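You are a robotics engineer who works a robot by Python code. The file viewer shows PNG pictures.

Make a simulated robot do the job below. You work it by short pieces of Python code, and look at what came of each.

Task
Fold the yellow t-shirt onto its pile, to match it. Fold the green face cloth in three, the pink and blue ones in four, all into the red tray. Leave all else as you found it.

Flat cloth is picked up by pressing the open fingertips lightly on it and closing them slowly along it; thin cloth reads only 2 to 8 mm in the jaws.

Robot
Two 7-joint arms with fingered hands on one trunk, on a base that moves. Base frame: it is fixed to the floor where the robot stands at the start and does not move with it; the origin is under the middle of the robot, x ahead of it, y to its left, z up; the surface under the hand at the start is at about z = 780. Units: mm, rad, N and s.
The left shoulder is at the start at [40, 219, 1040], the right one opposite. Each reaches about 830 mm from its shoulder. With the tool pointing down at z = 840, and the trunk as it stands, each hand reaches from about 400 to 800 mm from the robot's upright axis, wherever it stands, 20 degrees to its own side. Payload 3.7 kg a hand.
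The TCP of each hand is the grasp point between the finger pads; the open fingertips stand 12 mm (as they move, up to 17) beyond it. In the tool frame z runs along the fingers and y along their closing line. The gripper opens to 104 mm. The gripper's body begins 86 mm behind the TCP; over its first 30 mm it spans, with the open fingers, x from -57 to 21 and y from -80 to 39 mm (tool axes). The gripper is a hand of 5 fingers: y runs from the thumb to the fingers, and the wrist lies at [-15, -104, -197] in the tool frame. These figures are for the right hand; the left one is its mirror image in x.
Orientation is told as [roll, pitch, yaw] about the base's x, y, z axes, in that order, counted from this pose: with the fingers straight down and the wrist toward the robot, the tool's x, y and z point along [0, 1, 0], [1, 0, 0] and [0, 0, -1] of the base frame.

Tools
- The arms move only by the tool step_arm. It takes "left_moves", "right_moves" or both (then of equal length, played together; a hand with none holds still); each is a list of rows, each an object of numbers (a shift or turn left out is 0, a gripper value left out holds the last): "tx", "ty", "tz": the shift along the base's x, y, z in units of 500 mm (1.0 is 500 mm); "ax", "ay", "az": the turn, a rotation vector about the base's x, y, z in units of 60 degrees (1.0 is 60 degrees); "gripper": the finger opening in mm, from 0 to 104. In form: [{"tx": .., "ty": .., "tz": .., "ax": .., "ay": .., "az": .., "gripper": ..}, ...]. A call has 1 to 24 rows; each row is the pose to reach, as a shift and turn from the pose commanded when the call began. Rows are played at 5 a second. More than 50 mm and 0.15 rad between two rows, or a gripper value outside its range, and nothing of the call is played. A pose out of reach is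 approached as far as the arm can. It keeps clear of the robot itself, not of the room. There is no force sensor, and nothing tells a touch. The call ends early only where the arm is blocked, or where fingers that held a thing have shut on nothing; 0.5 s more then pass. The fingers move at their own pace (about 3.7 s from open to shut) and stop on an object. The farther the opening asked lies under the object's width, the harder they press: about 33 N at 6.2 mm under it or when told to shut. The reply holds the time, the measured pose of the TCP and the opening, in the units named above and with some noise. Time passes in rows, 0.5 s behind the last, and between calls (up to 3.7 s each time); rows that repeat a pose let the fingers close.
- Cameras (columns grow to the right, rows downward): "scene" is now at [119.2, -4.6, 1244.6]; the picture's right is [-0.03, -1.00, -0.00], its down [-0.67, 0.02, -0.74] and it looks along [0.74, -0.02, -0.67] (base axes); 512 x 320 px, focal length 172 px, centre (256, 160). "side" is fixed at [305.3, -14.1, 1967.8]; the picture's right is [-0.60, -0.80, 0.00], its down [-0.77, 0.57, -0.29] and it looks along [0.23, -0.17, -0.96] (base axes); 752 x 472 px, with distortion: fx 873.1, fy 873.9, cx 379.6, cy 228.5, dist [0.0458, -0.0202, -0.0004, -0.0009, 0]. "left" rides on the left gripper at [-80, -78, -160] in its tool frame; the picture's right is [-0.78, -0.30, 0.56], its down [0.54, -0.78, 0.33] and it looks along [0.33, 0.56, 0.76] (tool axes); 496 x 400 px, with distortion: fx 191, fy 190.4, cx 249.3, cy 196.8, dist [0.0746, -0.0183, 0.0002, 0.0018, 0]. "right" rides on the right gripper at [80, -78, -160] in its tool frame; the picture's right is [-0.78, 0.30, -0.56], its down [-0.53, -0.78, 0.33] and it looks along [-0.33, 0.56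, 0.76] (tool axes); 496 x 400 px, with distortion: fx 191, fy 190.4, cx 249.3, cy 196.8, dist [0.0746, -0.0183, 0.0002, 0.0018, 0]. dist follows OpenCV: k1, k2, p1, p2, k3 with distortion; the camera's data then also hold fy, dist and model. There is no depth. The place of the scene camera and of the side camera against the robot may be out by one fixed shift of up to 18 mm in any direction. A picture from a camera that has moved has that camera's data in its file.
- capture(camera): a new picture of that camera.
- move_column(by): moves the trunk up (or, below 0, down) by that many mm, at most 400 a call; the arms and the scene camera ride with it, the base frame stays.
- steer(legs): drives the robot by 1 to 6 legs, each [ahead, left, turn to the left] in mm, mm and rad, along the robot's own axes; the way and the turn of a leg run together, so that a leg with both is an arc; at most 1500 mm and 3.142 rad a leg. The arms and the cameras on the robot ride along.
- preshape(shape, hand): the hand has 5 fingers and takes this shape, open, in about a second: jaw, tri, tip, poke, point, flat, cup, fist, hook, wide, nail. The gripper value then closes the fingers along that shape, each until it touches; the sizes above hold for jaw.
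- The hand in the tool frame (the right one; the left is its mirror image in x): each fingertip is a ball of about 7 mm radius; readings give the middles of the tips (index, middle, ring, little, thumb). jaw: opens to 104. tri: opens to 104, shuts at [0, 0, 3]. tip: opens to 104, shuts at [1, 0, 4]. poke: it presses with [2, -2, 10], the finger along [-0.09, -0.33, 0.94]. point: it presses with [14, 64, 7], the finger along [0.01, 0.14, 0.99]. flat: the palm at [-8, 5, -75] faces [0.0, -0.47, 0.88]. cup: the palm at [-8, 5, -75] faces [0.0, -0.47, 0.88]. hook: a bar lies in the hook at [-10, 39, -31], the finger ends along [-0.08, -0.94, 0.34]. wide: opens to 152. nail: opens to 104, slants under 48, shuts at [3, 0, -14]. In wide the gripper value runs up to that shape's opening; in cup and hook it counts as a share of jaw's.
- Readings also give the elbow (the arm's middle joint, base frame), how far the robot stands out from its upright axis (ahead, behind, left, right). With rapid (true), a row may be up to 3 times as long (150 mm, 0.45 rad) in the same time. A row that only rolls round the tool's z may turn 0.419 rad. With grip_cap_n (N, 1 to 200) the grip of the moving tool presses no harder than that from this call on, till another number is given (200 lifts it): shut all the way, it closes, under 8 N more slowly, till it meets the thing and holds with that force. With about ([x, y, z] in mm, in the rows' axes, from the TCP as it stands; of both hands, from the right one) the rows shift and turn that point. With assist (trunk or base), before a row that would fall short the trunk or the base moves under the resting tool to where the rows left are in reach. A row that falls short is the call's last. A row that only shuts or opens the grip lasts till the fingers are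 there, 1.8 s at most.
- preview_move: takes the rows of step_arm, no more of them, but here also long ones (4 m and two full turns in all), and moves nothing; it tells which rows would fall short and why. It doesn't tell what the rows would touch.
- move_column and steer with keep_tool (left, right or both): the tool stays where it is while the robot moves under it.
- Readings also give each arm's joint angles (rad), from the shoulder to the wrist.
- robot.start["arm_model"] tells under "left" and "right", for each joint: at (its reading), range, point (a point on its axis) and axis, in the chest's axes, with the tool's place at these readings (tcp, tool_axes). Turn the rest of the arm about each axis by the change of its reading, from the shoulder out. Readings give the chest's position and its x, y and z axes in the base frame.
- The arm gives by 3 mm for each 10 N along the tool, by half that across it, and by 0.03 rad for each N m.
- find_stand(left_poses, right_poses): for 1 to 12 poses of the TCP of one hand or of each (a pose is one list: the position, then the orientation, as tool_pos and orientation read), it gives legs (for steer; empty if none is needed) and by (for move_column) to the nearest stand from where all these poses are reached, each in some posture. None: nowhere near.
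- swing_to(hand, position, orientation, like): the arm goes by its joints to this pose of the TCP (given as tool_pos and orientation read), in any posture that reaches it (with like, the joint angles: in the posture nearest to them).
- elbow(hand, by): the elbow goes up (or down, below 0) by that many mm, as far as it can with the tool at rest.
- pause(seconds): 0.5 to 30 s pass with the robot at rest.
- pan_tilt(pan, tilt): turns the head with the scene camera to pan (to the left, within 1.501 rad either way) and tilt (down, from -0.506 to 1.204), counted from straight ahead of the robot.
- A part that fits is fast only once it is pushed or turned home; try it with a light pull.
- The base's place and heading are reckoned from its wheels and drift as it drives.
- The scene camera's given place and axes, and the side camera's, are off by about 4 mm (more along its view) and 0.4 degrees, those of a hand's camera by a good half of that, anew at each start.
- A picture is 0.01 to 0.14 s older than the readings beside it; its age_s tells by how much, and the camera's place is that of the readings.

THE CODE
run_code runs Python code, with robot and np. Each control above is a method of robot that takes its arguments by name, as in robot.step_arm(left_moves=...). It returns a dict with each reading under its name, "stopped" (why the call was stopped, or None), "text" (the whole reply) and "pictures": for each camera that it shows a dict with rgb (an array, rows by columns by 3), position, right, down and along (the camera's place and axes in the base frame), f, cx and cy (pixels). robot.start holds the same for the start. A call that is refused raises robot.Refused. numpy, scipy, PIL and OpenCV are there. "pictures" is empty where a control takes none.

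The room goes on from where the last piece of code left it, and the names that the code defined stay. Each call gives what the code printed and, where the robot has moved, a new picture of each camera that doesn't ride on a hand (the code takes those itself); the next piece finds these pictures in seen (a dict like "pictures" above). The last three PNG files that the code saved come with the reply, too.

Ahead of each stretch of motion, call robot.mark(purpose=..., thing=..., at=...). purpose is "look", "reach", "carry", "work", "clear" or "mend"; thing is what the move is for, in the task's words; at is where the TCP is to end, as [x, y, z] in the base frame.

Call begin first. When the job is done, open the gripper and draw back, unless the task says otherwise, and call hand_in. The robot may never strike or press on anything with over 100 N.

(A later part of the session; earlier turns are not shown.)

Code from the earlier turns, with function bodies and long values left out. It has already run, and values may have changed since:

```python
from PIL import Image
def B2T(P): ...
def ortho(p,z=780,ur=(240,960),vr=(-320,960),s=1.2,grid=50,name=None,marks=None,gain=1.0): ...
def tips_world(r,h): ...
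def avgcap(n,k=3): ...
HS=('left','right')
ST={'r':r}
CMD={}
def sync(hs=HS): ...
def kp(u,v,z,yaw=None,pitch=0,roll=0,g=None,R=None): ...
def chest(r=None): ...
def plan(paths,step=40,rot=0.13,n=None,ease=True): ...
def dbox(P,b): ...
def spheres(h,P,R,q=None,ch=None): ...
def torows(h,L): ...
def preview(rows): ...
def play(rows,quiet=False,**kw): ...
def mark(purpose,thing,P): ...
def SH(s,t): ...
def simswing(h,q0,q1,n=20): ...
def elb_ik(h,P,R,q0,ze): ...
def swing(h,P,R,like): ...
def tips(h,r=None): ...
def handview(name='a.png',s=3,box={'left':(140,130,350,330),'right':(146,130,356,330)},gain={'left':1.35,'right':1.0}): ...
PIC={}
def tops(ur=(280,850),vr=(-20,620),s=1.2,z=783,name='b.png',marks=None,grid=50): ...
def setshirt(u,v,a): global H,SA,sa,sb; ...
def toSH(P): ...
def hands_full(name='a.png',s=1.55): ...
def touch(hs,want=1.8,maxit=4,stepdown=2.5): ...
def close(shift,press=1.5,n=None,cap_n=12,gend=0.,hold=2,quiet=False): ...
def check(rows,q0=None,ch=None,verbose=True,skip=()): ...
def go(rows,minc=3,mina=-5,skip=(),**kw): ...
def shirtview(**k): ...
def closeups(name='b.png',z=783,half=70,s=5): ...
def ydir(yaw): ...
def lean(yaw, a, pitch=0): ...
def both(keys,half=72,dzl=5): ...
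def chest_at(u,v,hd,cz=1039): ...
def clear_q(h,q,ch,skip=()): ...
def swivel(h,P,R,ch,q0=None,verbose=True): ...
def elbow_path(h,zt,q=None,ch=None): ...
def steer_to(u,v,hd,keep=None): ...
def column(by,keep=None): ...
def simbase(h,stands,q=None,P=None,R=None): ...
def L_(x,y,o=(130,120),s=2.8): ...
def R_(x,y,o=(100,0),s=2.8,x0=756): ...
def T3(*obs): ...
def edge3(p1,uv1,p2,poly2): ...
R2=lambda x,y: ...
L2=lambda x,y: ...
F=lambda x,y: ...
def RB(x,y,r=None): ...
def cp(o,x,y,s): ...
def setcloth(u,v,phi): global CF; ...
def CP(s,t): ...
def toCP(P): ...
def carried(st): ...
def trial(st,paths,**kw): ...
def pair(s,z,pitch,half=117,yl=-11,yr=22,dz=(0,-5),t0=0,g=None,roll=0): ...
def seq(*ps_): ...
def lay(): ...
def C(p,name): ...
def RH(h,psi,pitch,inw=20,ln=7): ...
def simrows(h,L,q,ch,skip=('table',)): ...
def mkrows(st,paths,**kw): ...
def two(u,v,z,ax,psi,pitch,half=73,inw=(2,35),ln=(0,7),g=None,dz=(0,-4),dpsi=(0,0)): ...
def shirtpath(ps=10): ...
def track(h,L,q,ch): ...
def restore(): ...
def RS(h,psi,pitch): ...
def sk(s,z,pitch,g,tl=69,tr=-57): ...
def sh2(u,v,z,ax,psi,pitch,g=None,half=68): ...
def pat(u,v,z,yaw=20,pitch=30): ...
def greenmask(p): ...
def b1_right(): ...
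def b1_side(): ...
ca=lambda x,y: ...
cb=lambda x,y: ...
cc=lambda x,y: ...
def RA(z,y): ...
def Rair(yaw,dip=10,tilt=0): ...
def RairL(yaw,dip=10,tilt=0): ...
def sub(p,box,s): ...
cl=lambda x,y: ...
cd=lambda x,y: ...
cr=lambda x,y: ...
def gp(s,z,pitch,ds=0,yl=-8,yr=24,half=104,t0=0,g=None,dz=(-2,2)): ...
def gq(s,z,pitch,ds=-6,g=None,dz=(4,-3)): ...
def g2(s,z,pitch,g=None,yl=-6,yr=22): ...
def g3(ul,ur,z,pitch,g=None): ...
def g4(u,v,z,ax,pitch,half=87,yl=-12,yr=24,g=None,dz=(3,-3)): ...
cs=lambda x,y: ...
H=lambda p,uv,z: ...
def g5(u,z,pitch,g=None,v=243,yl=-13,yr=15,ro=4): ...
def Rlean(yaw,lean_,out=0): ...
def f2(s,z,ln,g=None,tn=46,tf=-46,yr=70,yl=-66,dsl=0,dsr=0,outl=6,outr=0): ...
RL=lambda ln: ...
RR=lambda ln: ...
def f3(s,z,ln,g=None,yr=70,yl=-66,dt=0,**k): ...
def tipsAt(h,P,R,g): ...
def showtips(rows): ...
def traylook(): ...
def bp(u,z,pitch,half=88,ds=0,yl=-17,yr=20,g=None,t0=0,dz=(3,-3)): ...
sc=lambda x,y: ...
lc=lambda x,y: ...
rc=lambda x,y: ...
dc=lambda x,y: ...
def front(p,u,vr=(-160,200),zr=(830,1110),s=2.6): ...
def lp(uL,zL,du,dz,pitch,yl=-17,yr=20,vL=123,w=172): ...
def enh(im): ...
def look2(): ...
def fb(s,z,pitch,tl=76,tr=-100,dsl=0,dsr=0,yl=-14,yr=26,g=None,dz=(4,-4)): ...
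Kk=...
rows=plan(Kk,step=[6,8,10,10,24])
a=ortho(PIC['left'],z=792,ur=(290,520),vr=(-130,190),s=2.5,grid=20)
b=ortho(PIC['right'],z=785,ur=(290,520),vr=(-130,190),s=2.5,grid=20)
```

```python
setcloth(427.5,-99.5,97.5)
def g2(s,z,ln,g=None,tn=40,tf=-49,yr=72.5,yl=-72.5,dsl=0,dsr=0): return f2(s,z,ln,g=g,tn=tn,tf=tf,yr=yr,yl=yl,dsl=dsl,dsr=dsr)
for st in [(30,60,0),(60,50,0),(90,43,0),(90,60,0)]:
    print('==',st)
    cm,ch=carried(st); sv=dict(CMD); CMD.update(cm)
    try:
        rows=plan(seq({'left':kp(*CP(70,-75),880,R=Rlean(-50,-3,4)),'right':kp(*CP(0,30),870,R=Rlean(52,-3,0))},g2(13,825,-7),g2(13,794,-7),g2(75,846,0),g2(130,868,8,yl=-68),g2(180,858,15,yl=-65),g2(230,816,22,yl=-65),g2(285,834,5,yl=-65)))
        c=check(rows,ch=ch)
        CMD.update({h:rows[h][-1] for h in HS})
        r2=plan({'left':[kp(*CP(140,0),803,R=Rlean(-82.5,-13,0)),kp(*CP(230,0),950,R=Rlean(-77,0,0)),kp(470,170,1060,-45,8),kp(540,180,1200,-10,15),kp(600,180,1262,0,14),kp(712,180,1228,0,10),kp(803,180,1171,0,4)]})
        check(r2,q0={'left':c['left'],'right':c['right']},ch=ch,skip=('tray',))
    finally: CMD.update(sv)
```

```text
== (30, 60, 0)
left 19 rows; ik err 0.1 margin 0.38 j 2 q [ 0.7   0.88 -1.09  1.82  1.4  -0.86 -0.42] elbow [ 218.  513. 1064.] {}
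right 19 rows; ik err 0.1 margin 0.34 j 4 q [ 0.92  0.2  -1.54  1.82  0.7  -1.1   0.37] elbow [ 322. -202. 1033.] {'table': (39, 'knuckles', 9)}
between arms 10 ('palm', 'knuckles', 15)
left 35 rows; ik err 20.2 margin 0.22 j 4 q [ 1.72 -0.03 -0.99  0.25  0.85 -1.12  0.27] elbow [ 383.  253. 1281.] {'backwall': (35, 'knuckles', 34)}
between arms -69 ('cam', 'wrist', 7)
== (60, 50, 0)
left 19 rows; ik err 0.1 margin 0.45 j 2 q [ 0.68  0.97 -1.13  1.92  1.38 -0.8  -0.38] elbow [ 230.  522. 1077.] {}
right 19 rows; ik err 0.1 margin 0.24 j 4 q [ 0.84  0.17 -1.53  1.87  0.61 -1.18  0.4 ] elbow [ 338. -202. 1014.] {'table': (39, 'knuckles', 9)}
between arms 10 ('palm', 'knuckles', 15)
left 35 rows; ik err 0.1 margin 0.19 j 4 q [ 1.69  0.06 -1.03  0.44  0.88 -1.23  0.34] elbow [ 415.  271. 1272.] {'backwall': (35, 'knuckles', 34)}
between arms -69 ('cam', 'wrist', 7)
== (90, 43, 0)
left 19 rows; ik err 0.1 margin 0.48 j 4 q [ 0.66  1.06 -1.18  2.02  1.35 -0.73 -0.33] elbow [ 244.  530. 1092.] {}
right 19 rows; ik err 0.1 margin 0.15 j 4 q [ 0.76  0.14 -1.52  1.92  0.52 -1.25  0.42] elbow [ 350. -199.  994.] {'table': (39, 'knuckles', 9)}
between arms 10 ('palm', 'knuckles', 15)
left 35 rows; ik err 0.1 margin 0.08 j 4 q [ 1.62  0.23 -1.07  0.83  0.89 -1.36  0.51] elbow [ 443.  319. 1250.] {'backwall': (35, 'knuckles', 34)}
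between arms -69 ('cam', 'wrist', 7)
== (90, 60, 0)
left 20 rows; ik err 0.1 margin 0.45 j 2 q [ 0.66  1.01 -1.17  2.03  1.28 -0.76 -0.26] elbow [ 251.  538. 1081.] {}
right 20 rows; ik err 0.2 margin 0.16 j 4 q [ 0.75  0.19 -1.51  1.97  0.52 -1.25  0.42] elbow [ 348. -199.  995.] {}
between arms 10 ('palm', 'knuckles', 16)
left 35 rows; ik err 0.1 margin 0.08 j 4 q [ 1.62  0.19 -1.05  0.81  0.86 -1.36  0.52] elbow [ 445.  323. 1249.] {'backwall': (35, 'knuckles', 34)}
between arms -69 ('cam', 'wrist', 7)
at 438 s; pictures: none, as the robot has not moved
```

```python
mark('reach','blue face cloth',(*CP(13,0),794))
r=steer_to(72,50,0)
tops(ur=(290,540),vr=(-130,190),s=2.4,z=786,name='c.png',grid=20)
rows=plan(seq({'left':kp(*CP(110,-85),872,R=Rlean(-45,-3,4)),'right':kp(*CP(8,-20),866,R=Rlean(50,-3,0))},{'left':kp(*CP(35,-58),848,R=Rlean(-68,-6,6)),'right':kp(*CP(11,42),838,R=Rlean(70,-6,0))},g2(13,826,-7,tn=42,tf=-50)),step=[34,30,16])
c=check(rows)
```

```text
t 440.1 stopped None base [70.6 49.5] -0.38 chest z 1223.0
  left [535.7 107.  864.7] ypr [-14.3  14.   -0.2] open 27.7 elbow [270. 424. 996.] q [ 0.57  0.58 -1.09  2.03  0.04 -1.21  1.01]
  right [562.2 -86.9 856.5] ypr [25.6 14.3  0.1] open 28.1 elbow [ 250. -394. 1047.] q [ 0.64  0.83 -1.09  1.94  0.36 -0.79  0.76]
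left 10 rows; ik err 0.0 margin 0.49 j 2 q [ 0.93  0.09 -1.33  1.41  1.   -1.11 -0.02] elbow [ 371.  274. 1037.] {}
right 10 rows; ik err 0.1 margin 0.33 j 4 q [ 0.8   1.12 -1.48  2.09  1.33 -0.51 -0.45] elbow [ 222. -448. 1116.] {}
between arms 14 ('knuckles', 'knuckles', 9)
at 440 s; pictures: scene, side, c.png
```

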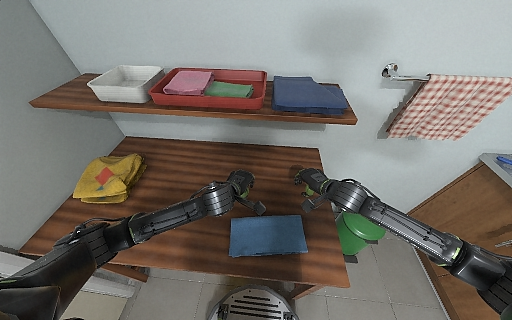

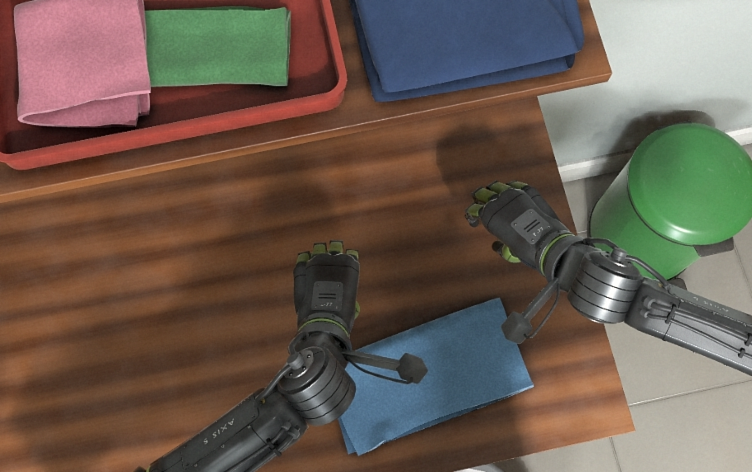

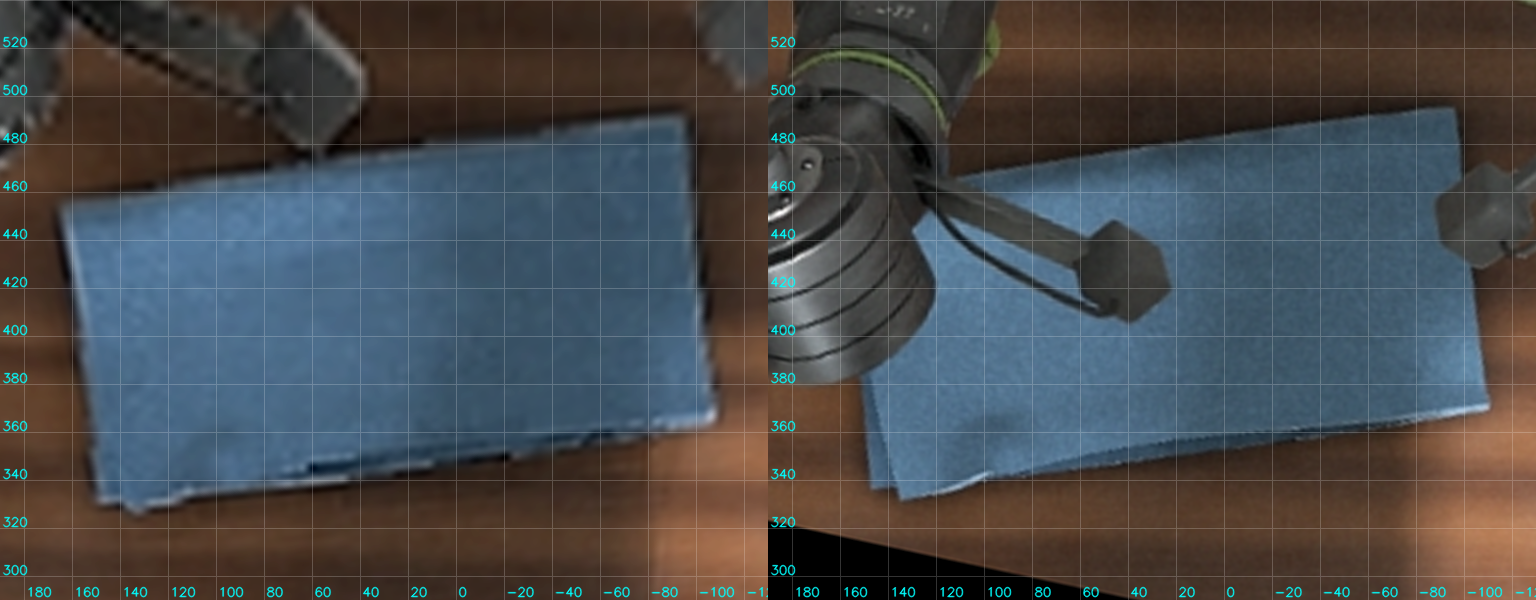

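```python
setcloth(427.5,-101,97.5)
rows=plan(seq({'left':kp(*CP(110,-85),872,R=Rlean(-45,-3,4)),'right':kp(*CP(8,-20),866,R=Rlean(50,-3,0))},{'left':kp(*CP(35,-58),846,R=Rlean(-68,-6,6)),'right':kp(*CP(11,42),836,R=Rlean(70,-6,0))},g2(12,820,-7,tn=42,tf=-50)),step=[34,30,16])
r=go(rows)
for h in HS:
    tp=B2T(tips_world(ST['r'],h)); print(h,[np.round(toCP(x[:2]),1).tolist()+[round(float(x[2]),1)] for x in tp])
ims=[]
for h in HS:
    PIC[h]=avgcap(h,4); ims.append(ortho(PIC[h],z=794 if h=='left' else 786,ur=(340,520),vr=(-150,0),s=4.6,grid=20,gain=1.5 if h=='left' else 1.2,marks=B2T(tips_world(ST['r'],h))))
Image.fromarray(np.hstack(ims)).save('b.png'); hands_full('a.png')
```

```text
left 11 rows; ik err 0.0 margin 0.48 j 2 q [ 0.92  0.08 -1.33  1.39  1.   -1.1  -0.03] elbow [ 370.  271. 1034.] {}
right 11 rows; ik err 0.0 margin 0.33 j 4 q [ 0.79  1.12 -1.49  2.07  1.34 -0.5  -0.48] elbow [ 222. -447. 1115.] {}
between arms 14 ('knuckles', 'knuckles', 10)
t 442.9 stopped None base [70.6 49.5] -0.38 chest z 1223.3
  left [475.7 -83.4 823.6] ypr [-72.7  -7.9  -4.4] open 27.7 elbow [ 367.  271. 1034.] q [ 0.92  0.08 -1.33  1.4   0.99 -1.1  -0.03]
  right [384.4 -94.7 816.4] ypr [71.9  6.6  3. ] open 28.1 elbow [ 217. -448. 1111.] q [ 0.75  1.11 -1.44  2.08  1.32 -0.52 -0.46]
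  dev {'left': ([0.2, -0.8, 0.1], [0.1, -0.3, 0.1]), 'right': ([0.1, -0.2, -0.1], [0.2, -0.1, -0.5])}
left [[-10.5, -48.2, 817.7], [-6.6, -64.0, 816.4], [-6.3, -81.1, 817.8], [-6.2, -96.5, 829.3], [33.3, -45.9, 824.1]]
right [[34.0, 37.5, 814.8], [27.9, 22.5, 814.3], [19.7, 7.7, 817.7], [13.9, -5.5, 828.9], [-8.6, 52.2, 810.3]]
at 443 s; pictures: scene, side, b.png, a.png
```

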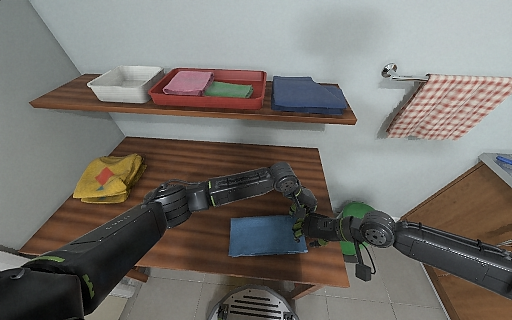

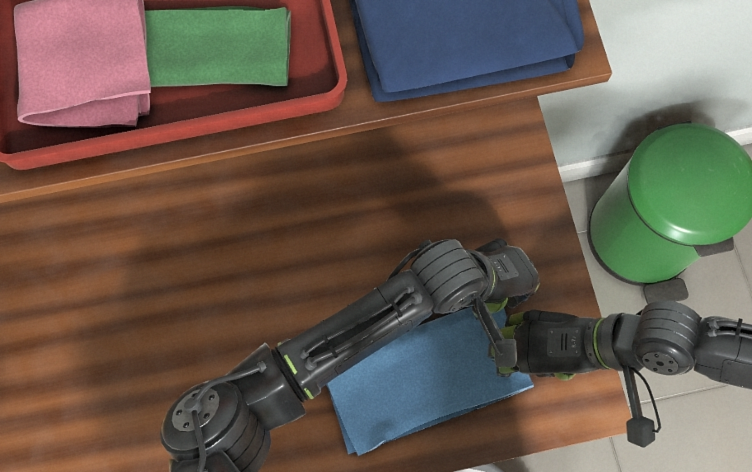

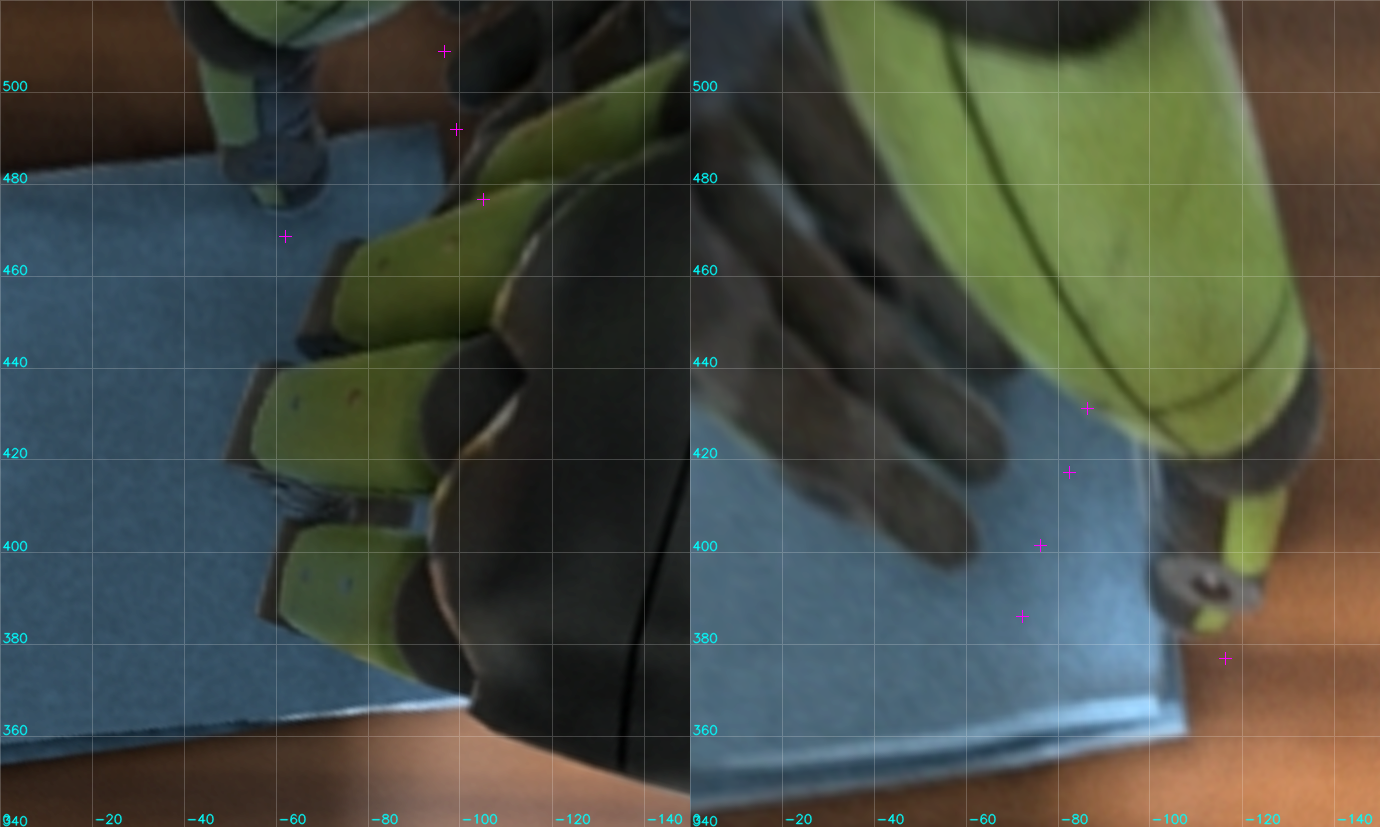

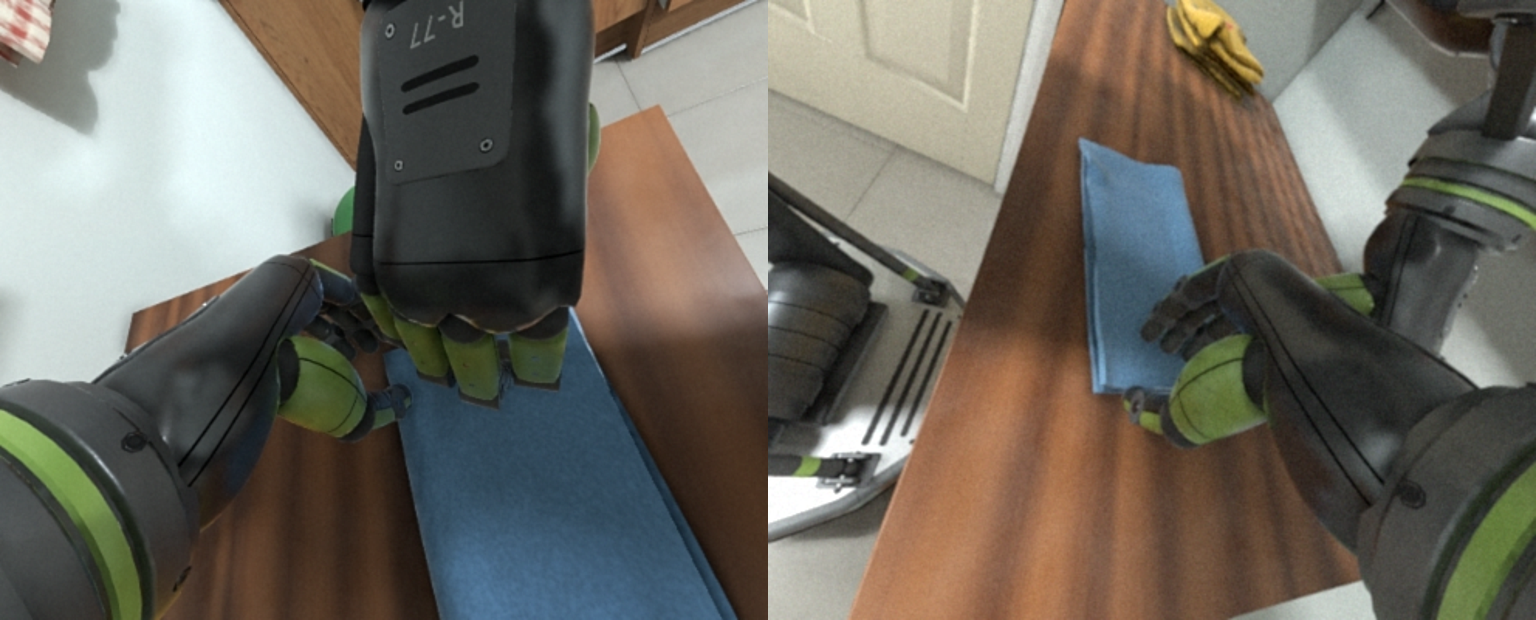

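```python
Kk=seq(g2(12,803,-7,tn=42,tf=-49,dsl=-2),g2(12,794,-7,tn=42,tf=-49,dsl=-2))
rows=plan(Kk,step=[11,6]); r=go(rows); touch(['left','right'])
closeups('b.png',z=786)
```

```text
left 4 rows; ik err 0.2 margin 0.46 j 2 q [ 0.88  0.06 -1.34  1.32  0.98 -1.05 -0.07] elbow [ 362.  265. 1025.] {}
right 4 rows; ik err 0.1 margin 0.47 j 4 q [ 0.72  1.07 -1.47  2.    1.34 -0.48 -0.53] elbow [ 221. -442. 1099.] {'table': (38, 'knuckles', 3)}
between arms 14 ('knuckles', 'knuckles', 2)
t 444.2 stopped None base [70.6 49.3] -0.38 chest z 1222.9
  left [474.8 -85.7 799.2] ypr [-72.7  -7.7  -4.3] open 28.1 elbow [ 360.  266. 1025.] q [ 0.88  0.07 -1.34  1.34  0.97 -1.05 -0.06]
  right [384.4 -94.7 793.7] ypr [72.3  6.6  2.9] open 28.9 elbow [ 222. -442. 1103.] q [ 0.75  1.08 -1.5   2.01  1.34 -0.47 -0.51]
  dev {'left': ([0.0, -1.0, 1.7], [-0.1, -0.5, 0.1]), 'right': ([0.1, -0.2, 3.2], [0.2, -0.1, -0.0])}
touch {'left': (np.float64(1.7), [793.3, 792.2, 793.5, 805.0, 799.4]), 'right': (np.float64(3.2), [792.1, 791.7, 795.0, 806.2, 787.6])}
at 444 s; pictures: scene, side, b.png
```

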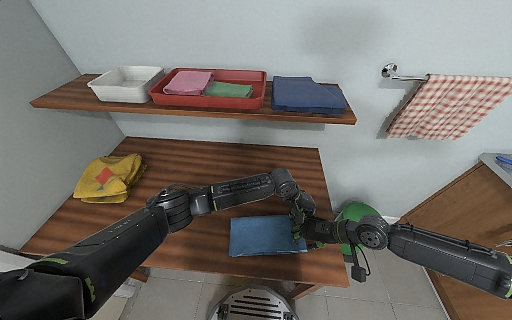

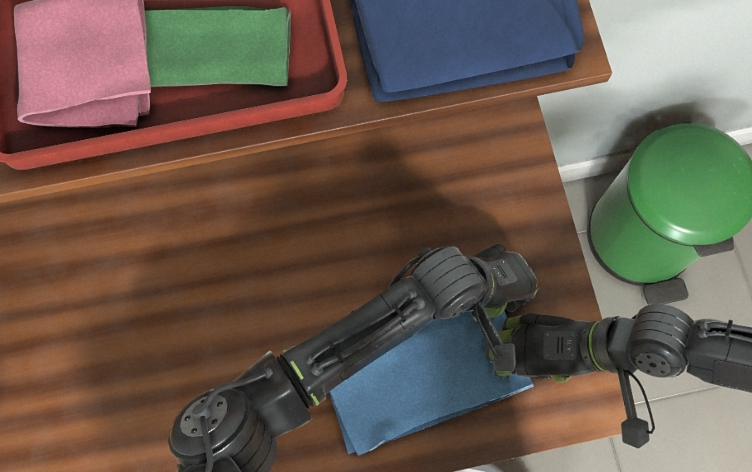

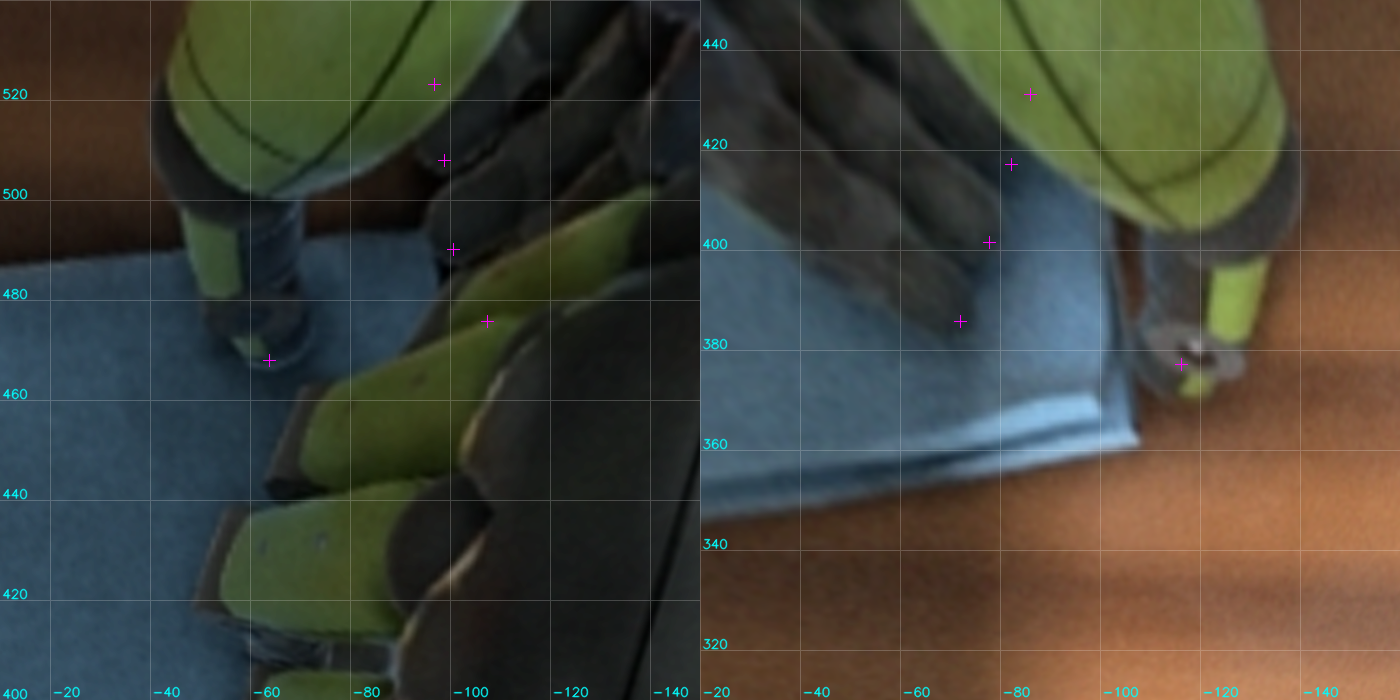

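```python
r=close({'left':-12,'right':8},press=1.8)
handview('a.png'); closeups('b.png',z=786)
for h in HS: print(h, np.round(toCP(CMD[h][0][:2]),1))
```

```text
t 446.7 stopped None base [70.5 49.4] -0.38 chest z 1222.8
  left [470.3 -74.6 798.8] ypr [-72.6  -7.8  -4.5] open 14.1 elbow [ 359.  279. 1022.] q [ 0.87  0.1  -1.34  1.39  0.96 -1.06 -0.05]
  right [387.  -87.2 794.1] ypr [72.4  6.7  2.8] open 9.1 elbow [ 227. -439. 1099.] q [ 0.75  1.06 -1.49  2.01  1.31 -0.48 -0.48]
  dev {'left': ([-0.9, -1.4, 1.4], [-0.1, -0.2, 0.2]), 'right': ([0.3, -0.2, 2.2], [0.3, -0.3, 0.0])}
left opening 14.1 [[-5.7, 14.2, 3.5], [10.6, 13.2, 3.2], [28.0, 8.7, 0.1], [42.1, 11.5, -11.7], [-1.5, -6.2, 0.9]]
right opening 9.1 [[6.4, 11.4, 4.6], [-10.9, 10.8, 3.2], [-28.7, 8.8, 0.8], [-43.1, 10.6, -12.1], [0.6, -5.8, 0.9]]
left [ 21.8 -47. ]
right [19.2 38.6]
at 447 s; pictures: scene, side, a.png, b.png
```

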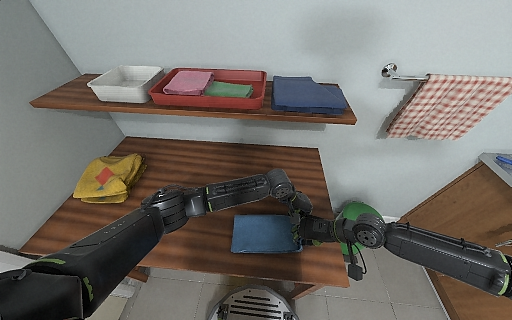

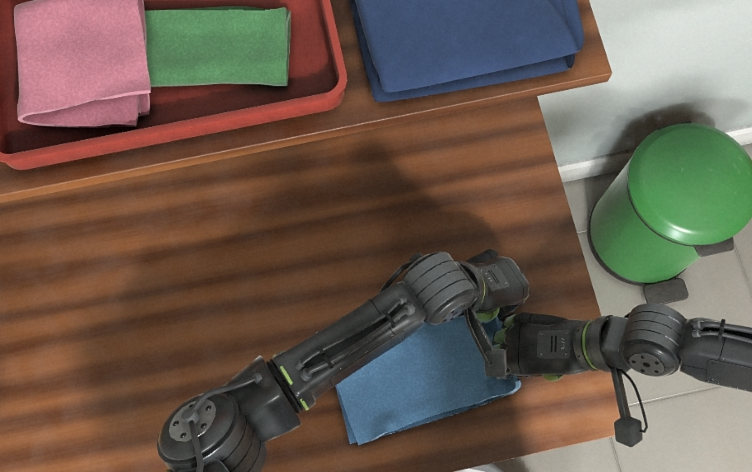

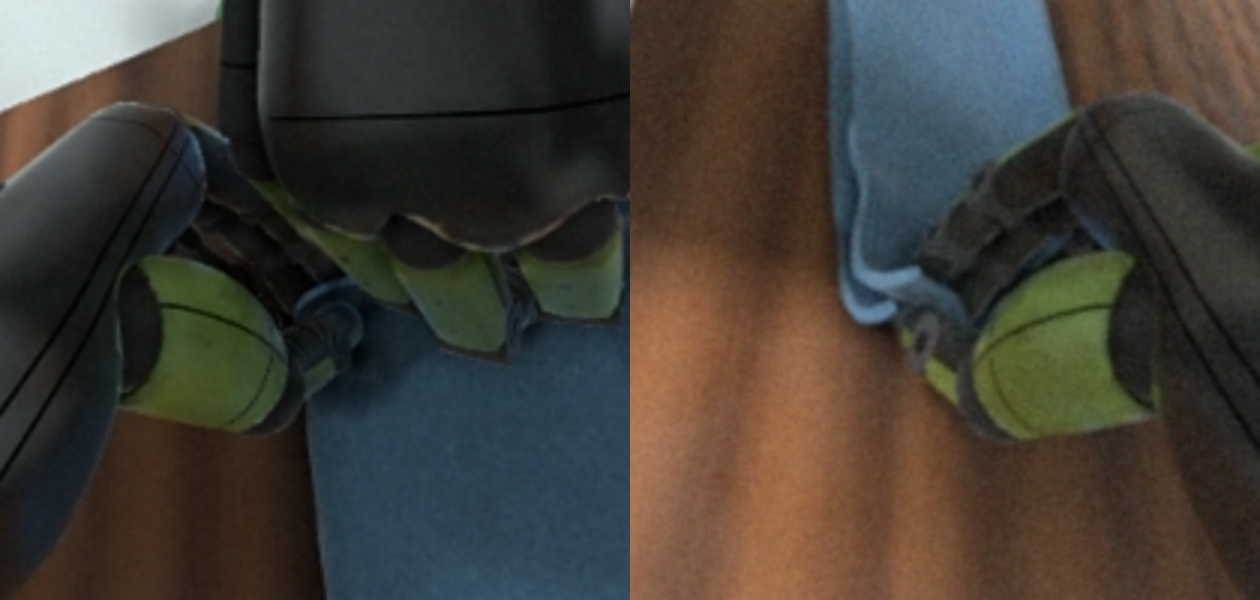

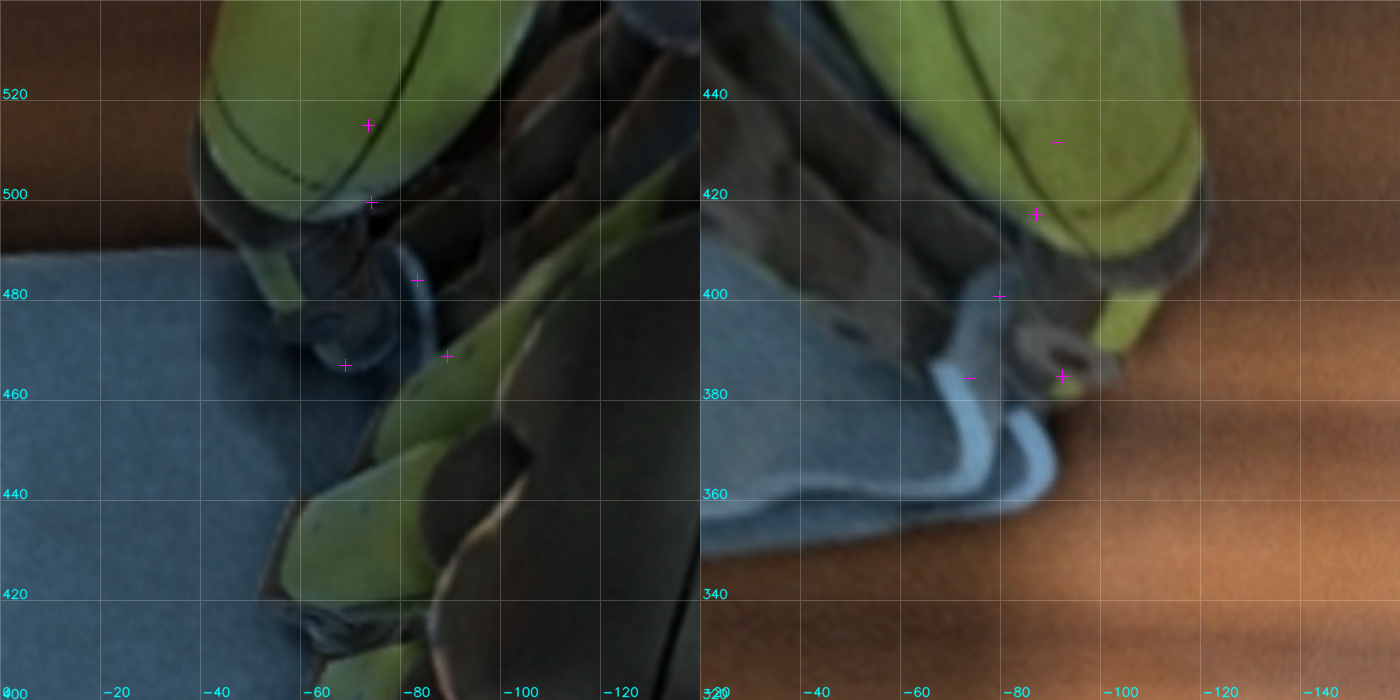

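```python
def g3(s,z,ln,d=0,g=None,yr=72,yl=-66,dsl=0,dsr=0): return f2(s,z,ln,g=g,tn=38.6+d,tf=-47+d,yr=yr,yl=yl,dsl=dsl,dsr=dsr)
rows=plan(seq(g3(35,812,-6,yl=-72.5,dsl=1,dsr=-1),g3(75,846,0,d=-2,yl=-71),g3(128,868,8,d=-5,yl=-68,yr=71),g3(178,858,15,d=-7,yl=-66,yr=70)),step=22)
mark('work','blue face cloth',(*CP(225,-8),816))
r=go(rows)
def two(z=785,ur=(320,520),vr=(-20,190)):
    ims=[]
    for h in HS:
        PIC[h]=avgcap(h,3); ims.append(ortho(PIC[h],z=z+(6 if h=='left' else 0),ur=ur,vr=vr,s=3.4,grid=20,gain=1.5 if h=='left' else 1.2))
    Image.fromarray(np.hstack(ims)).save('b.png'); tops(ur=ur,vr=vr,s=3.4,z=z+3,name='c.png',grid=20)
two(); handview('a.png')
```

```text
left 9 rows; ik err 0.0 margin 0.56 j 2 q [ 0.66  0.76 -1.1   1.91  1.28 -0.75 -0.25] elbow [ 270.  472. 1038.] {}
right 9 rows; ik err 0.0 margin 0.29 j 4 q [ 0.91  0.37 -1.49  2.09  0.68 -1.39  0.38] elbow [ 348. -270. 1038.] {}
between arms 8 ('knuckles', 'knuckles', 0)
t 449.0 stopped None base [70.6 49.5] -0.38 chest z 1223.0
  left [457.6  84.4 861.7] ypr [-64.7  12.8 -10. ] open 13.3 elbow [ 268.  472. 1037.] q [ 0.65  0.76 -1.08  1.92  1.26 -0.75 -0.24]
  right [373.1  74.  855.9] ypr [ 69.1 -13.4  -7.4] open 4.6 elbow [ 347. -267. 1037.] q [ 0.9   0.36 -1.48  2.1   0.67 -1.4   0.39]
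  dev {'left': ([-0.2, 1.9, 0.2], [-0.1, -0.2, 0.2]), 'right': ([0.1, 2.7, 1.4], [-0.2, -0.3, 0.0])}
at 449 s; pictures: scene, side, b.png, c.png, a.png
```

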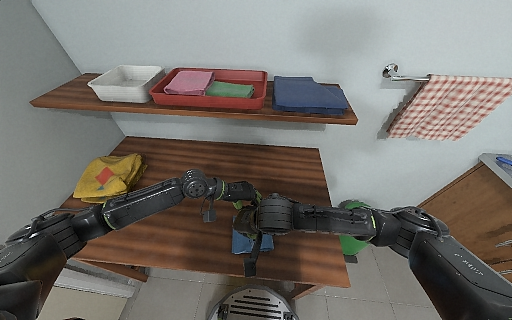

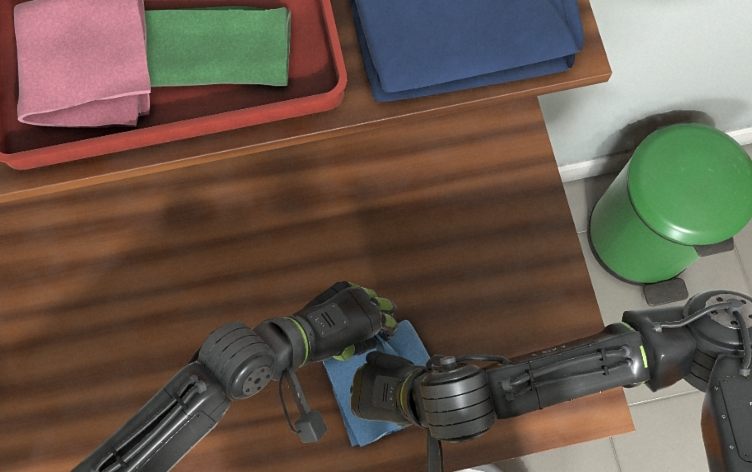

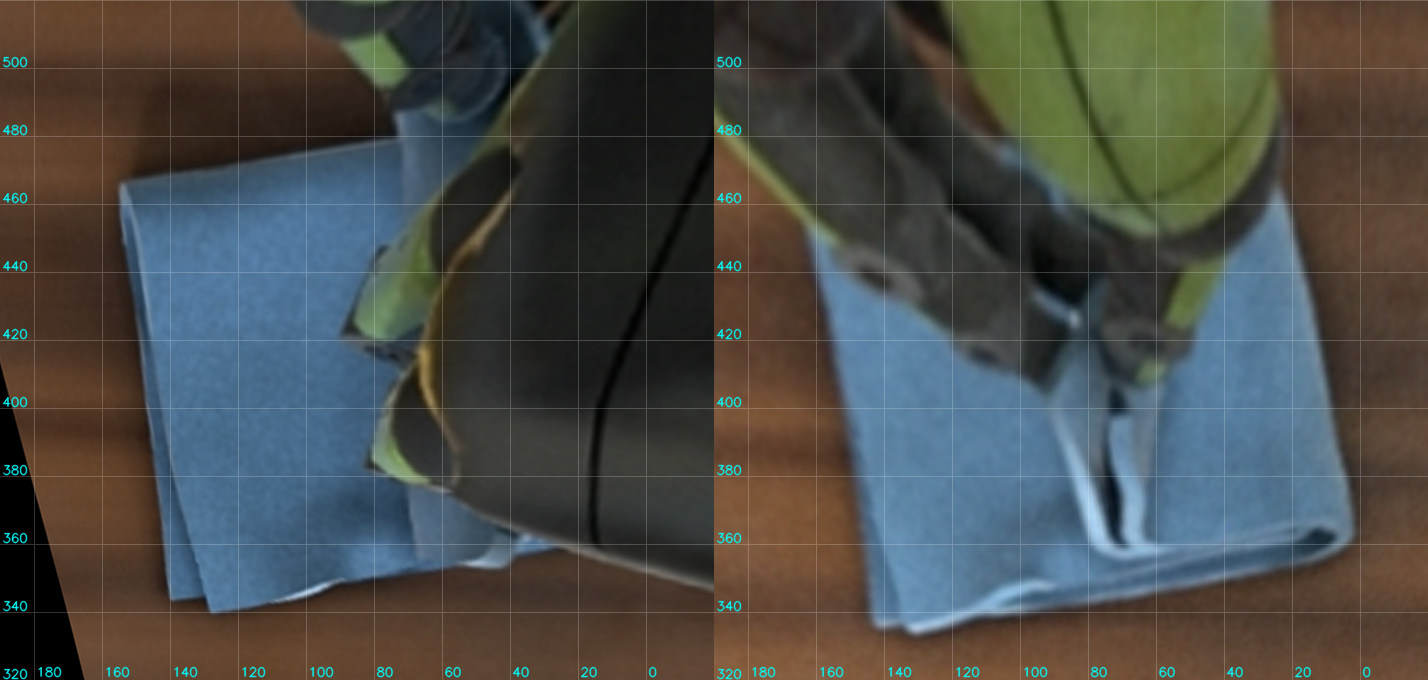

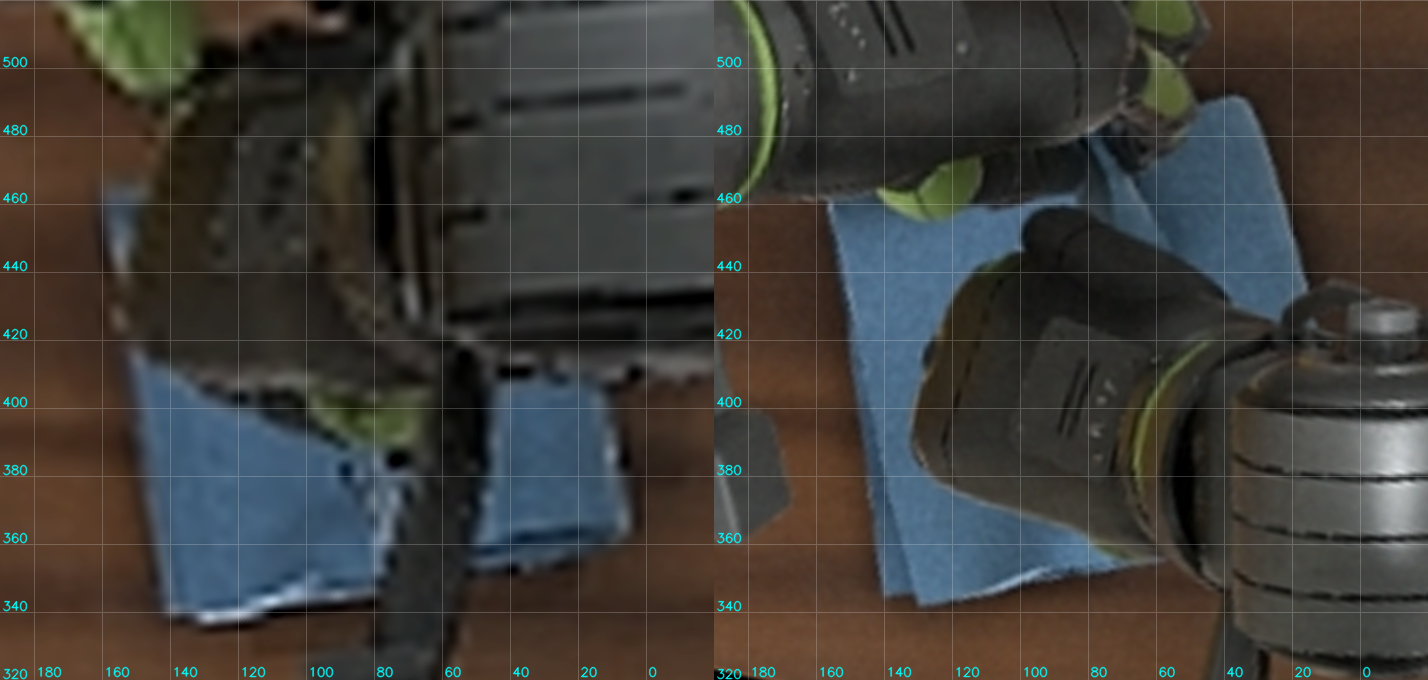

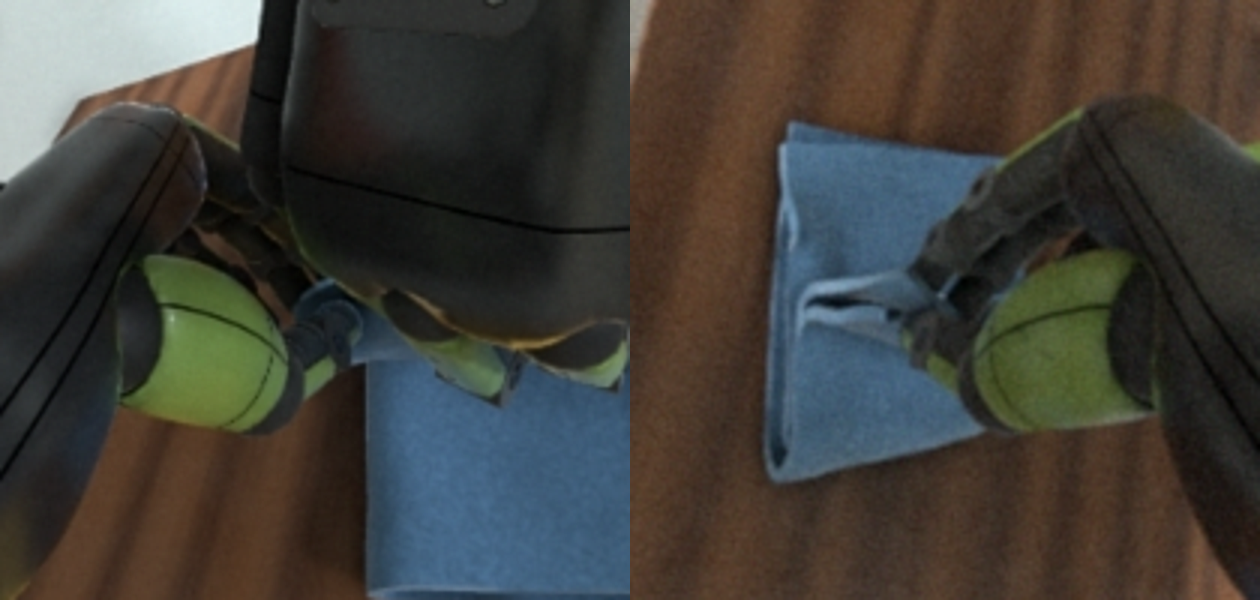

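```python
rows=plan(seq(g3(206,838,19,d=-7,dsl=-3,dsr=3,yr=70),g3(225,816,22,d=-7,dsl=-5,dsr=5,yr=70)),step=14)
r=go(rows)
two(z=789); handview('a.png')
```

```text
left 5 rows; ik err 0.0 margin 0.61 j 4 q [ 0.49  0.85 -1.03  1.8   1.65 -0.59 -0.73] elbow [ 230.  495. 1030.] {}
right 5 rows; ik err 0.0 margin 0.45 j 4 q [ 0.87  0.13 -1.58  1.86  0.59 -1.45  0.41] elbow [ 352. -193. 1019.] {}
between arms 4 ('palm', 'knuckles', 4)
t 450.5 stopped None base [70.5 49.4] -0.38 chest z 1223.4
  left [452.4 125.4 819.4] ypr [-63.6  19.3 -12.4] open 13.3 elbow [ 227.  494. 1035.] q [ 0.49  0.86 -1.04  1.8   1.65 -0.58 -0.73]
  right [365.7 124.3 813.2] ypr [ 68.  -19.4 -10.6] open 4.6 elbow [ 350. -192. 1018.] q [ 0.87  0.12 -1.57  1.85  0.59 -1.47  0.41]
  dev {'left': ([0.1, 1.3, -0.1], [-0.0, -0.1, 0.3]), 'right': ([-0.4, 1.4, 0.7], [0.0, -0.0, -0.2])}
at 450 s; pictures: scene, side, b.png, c.png, a.png
```

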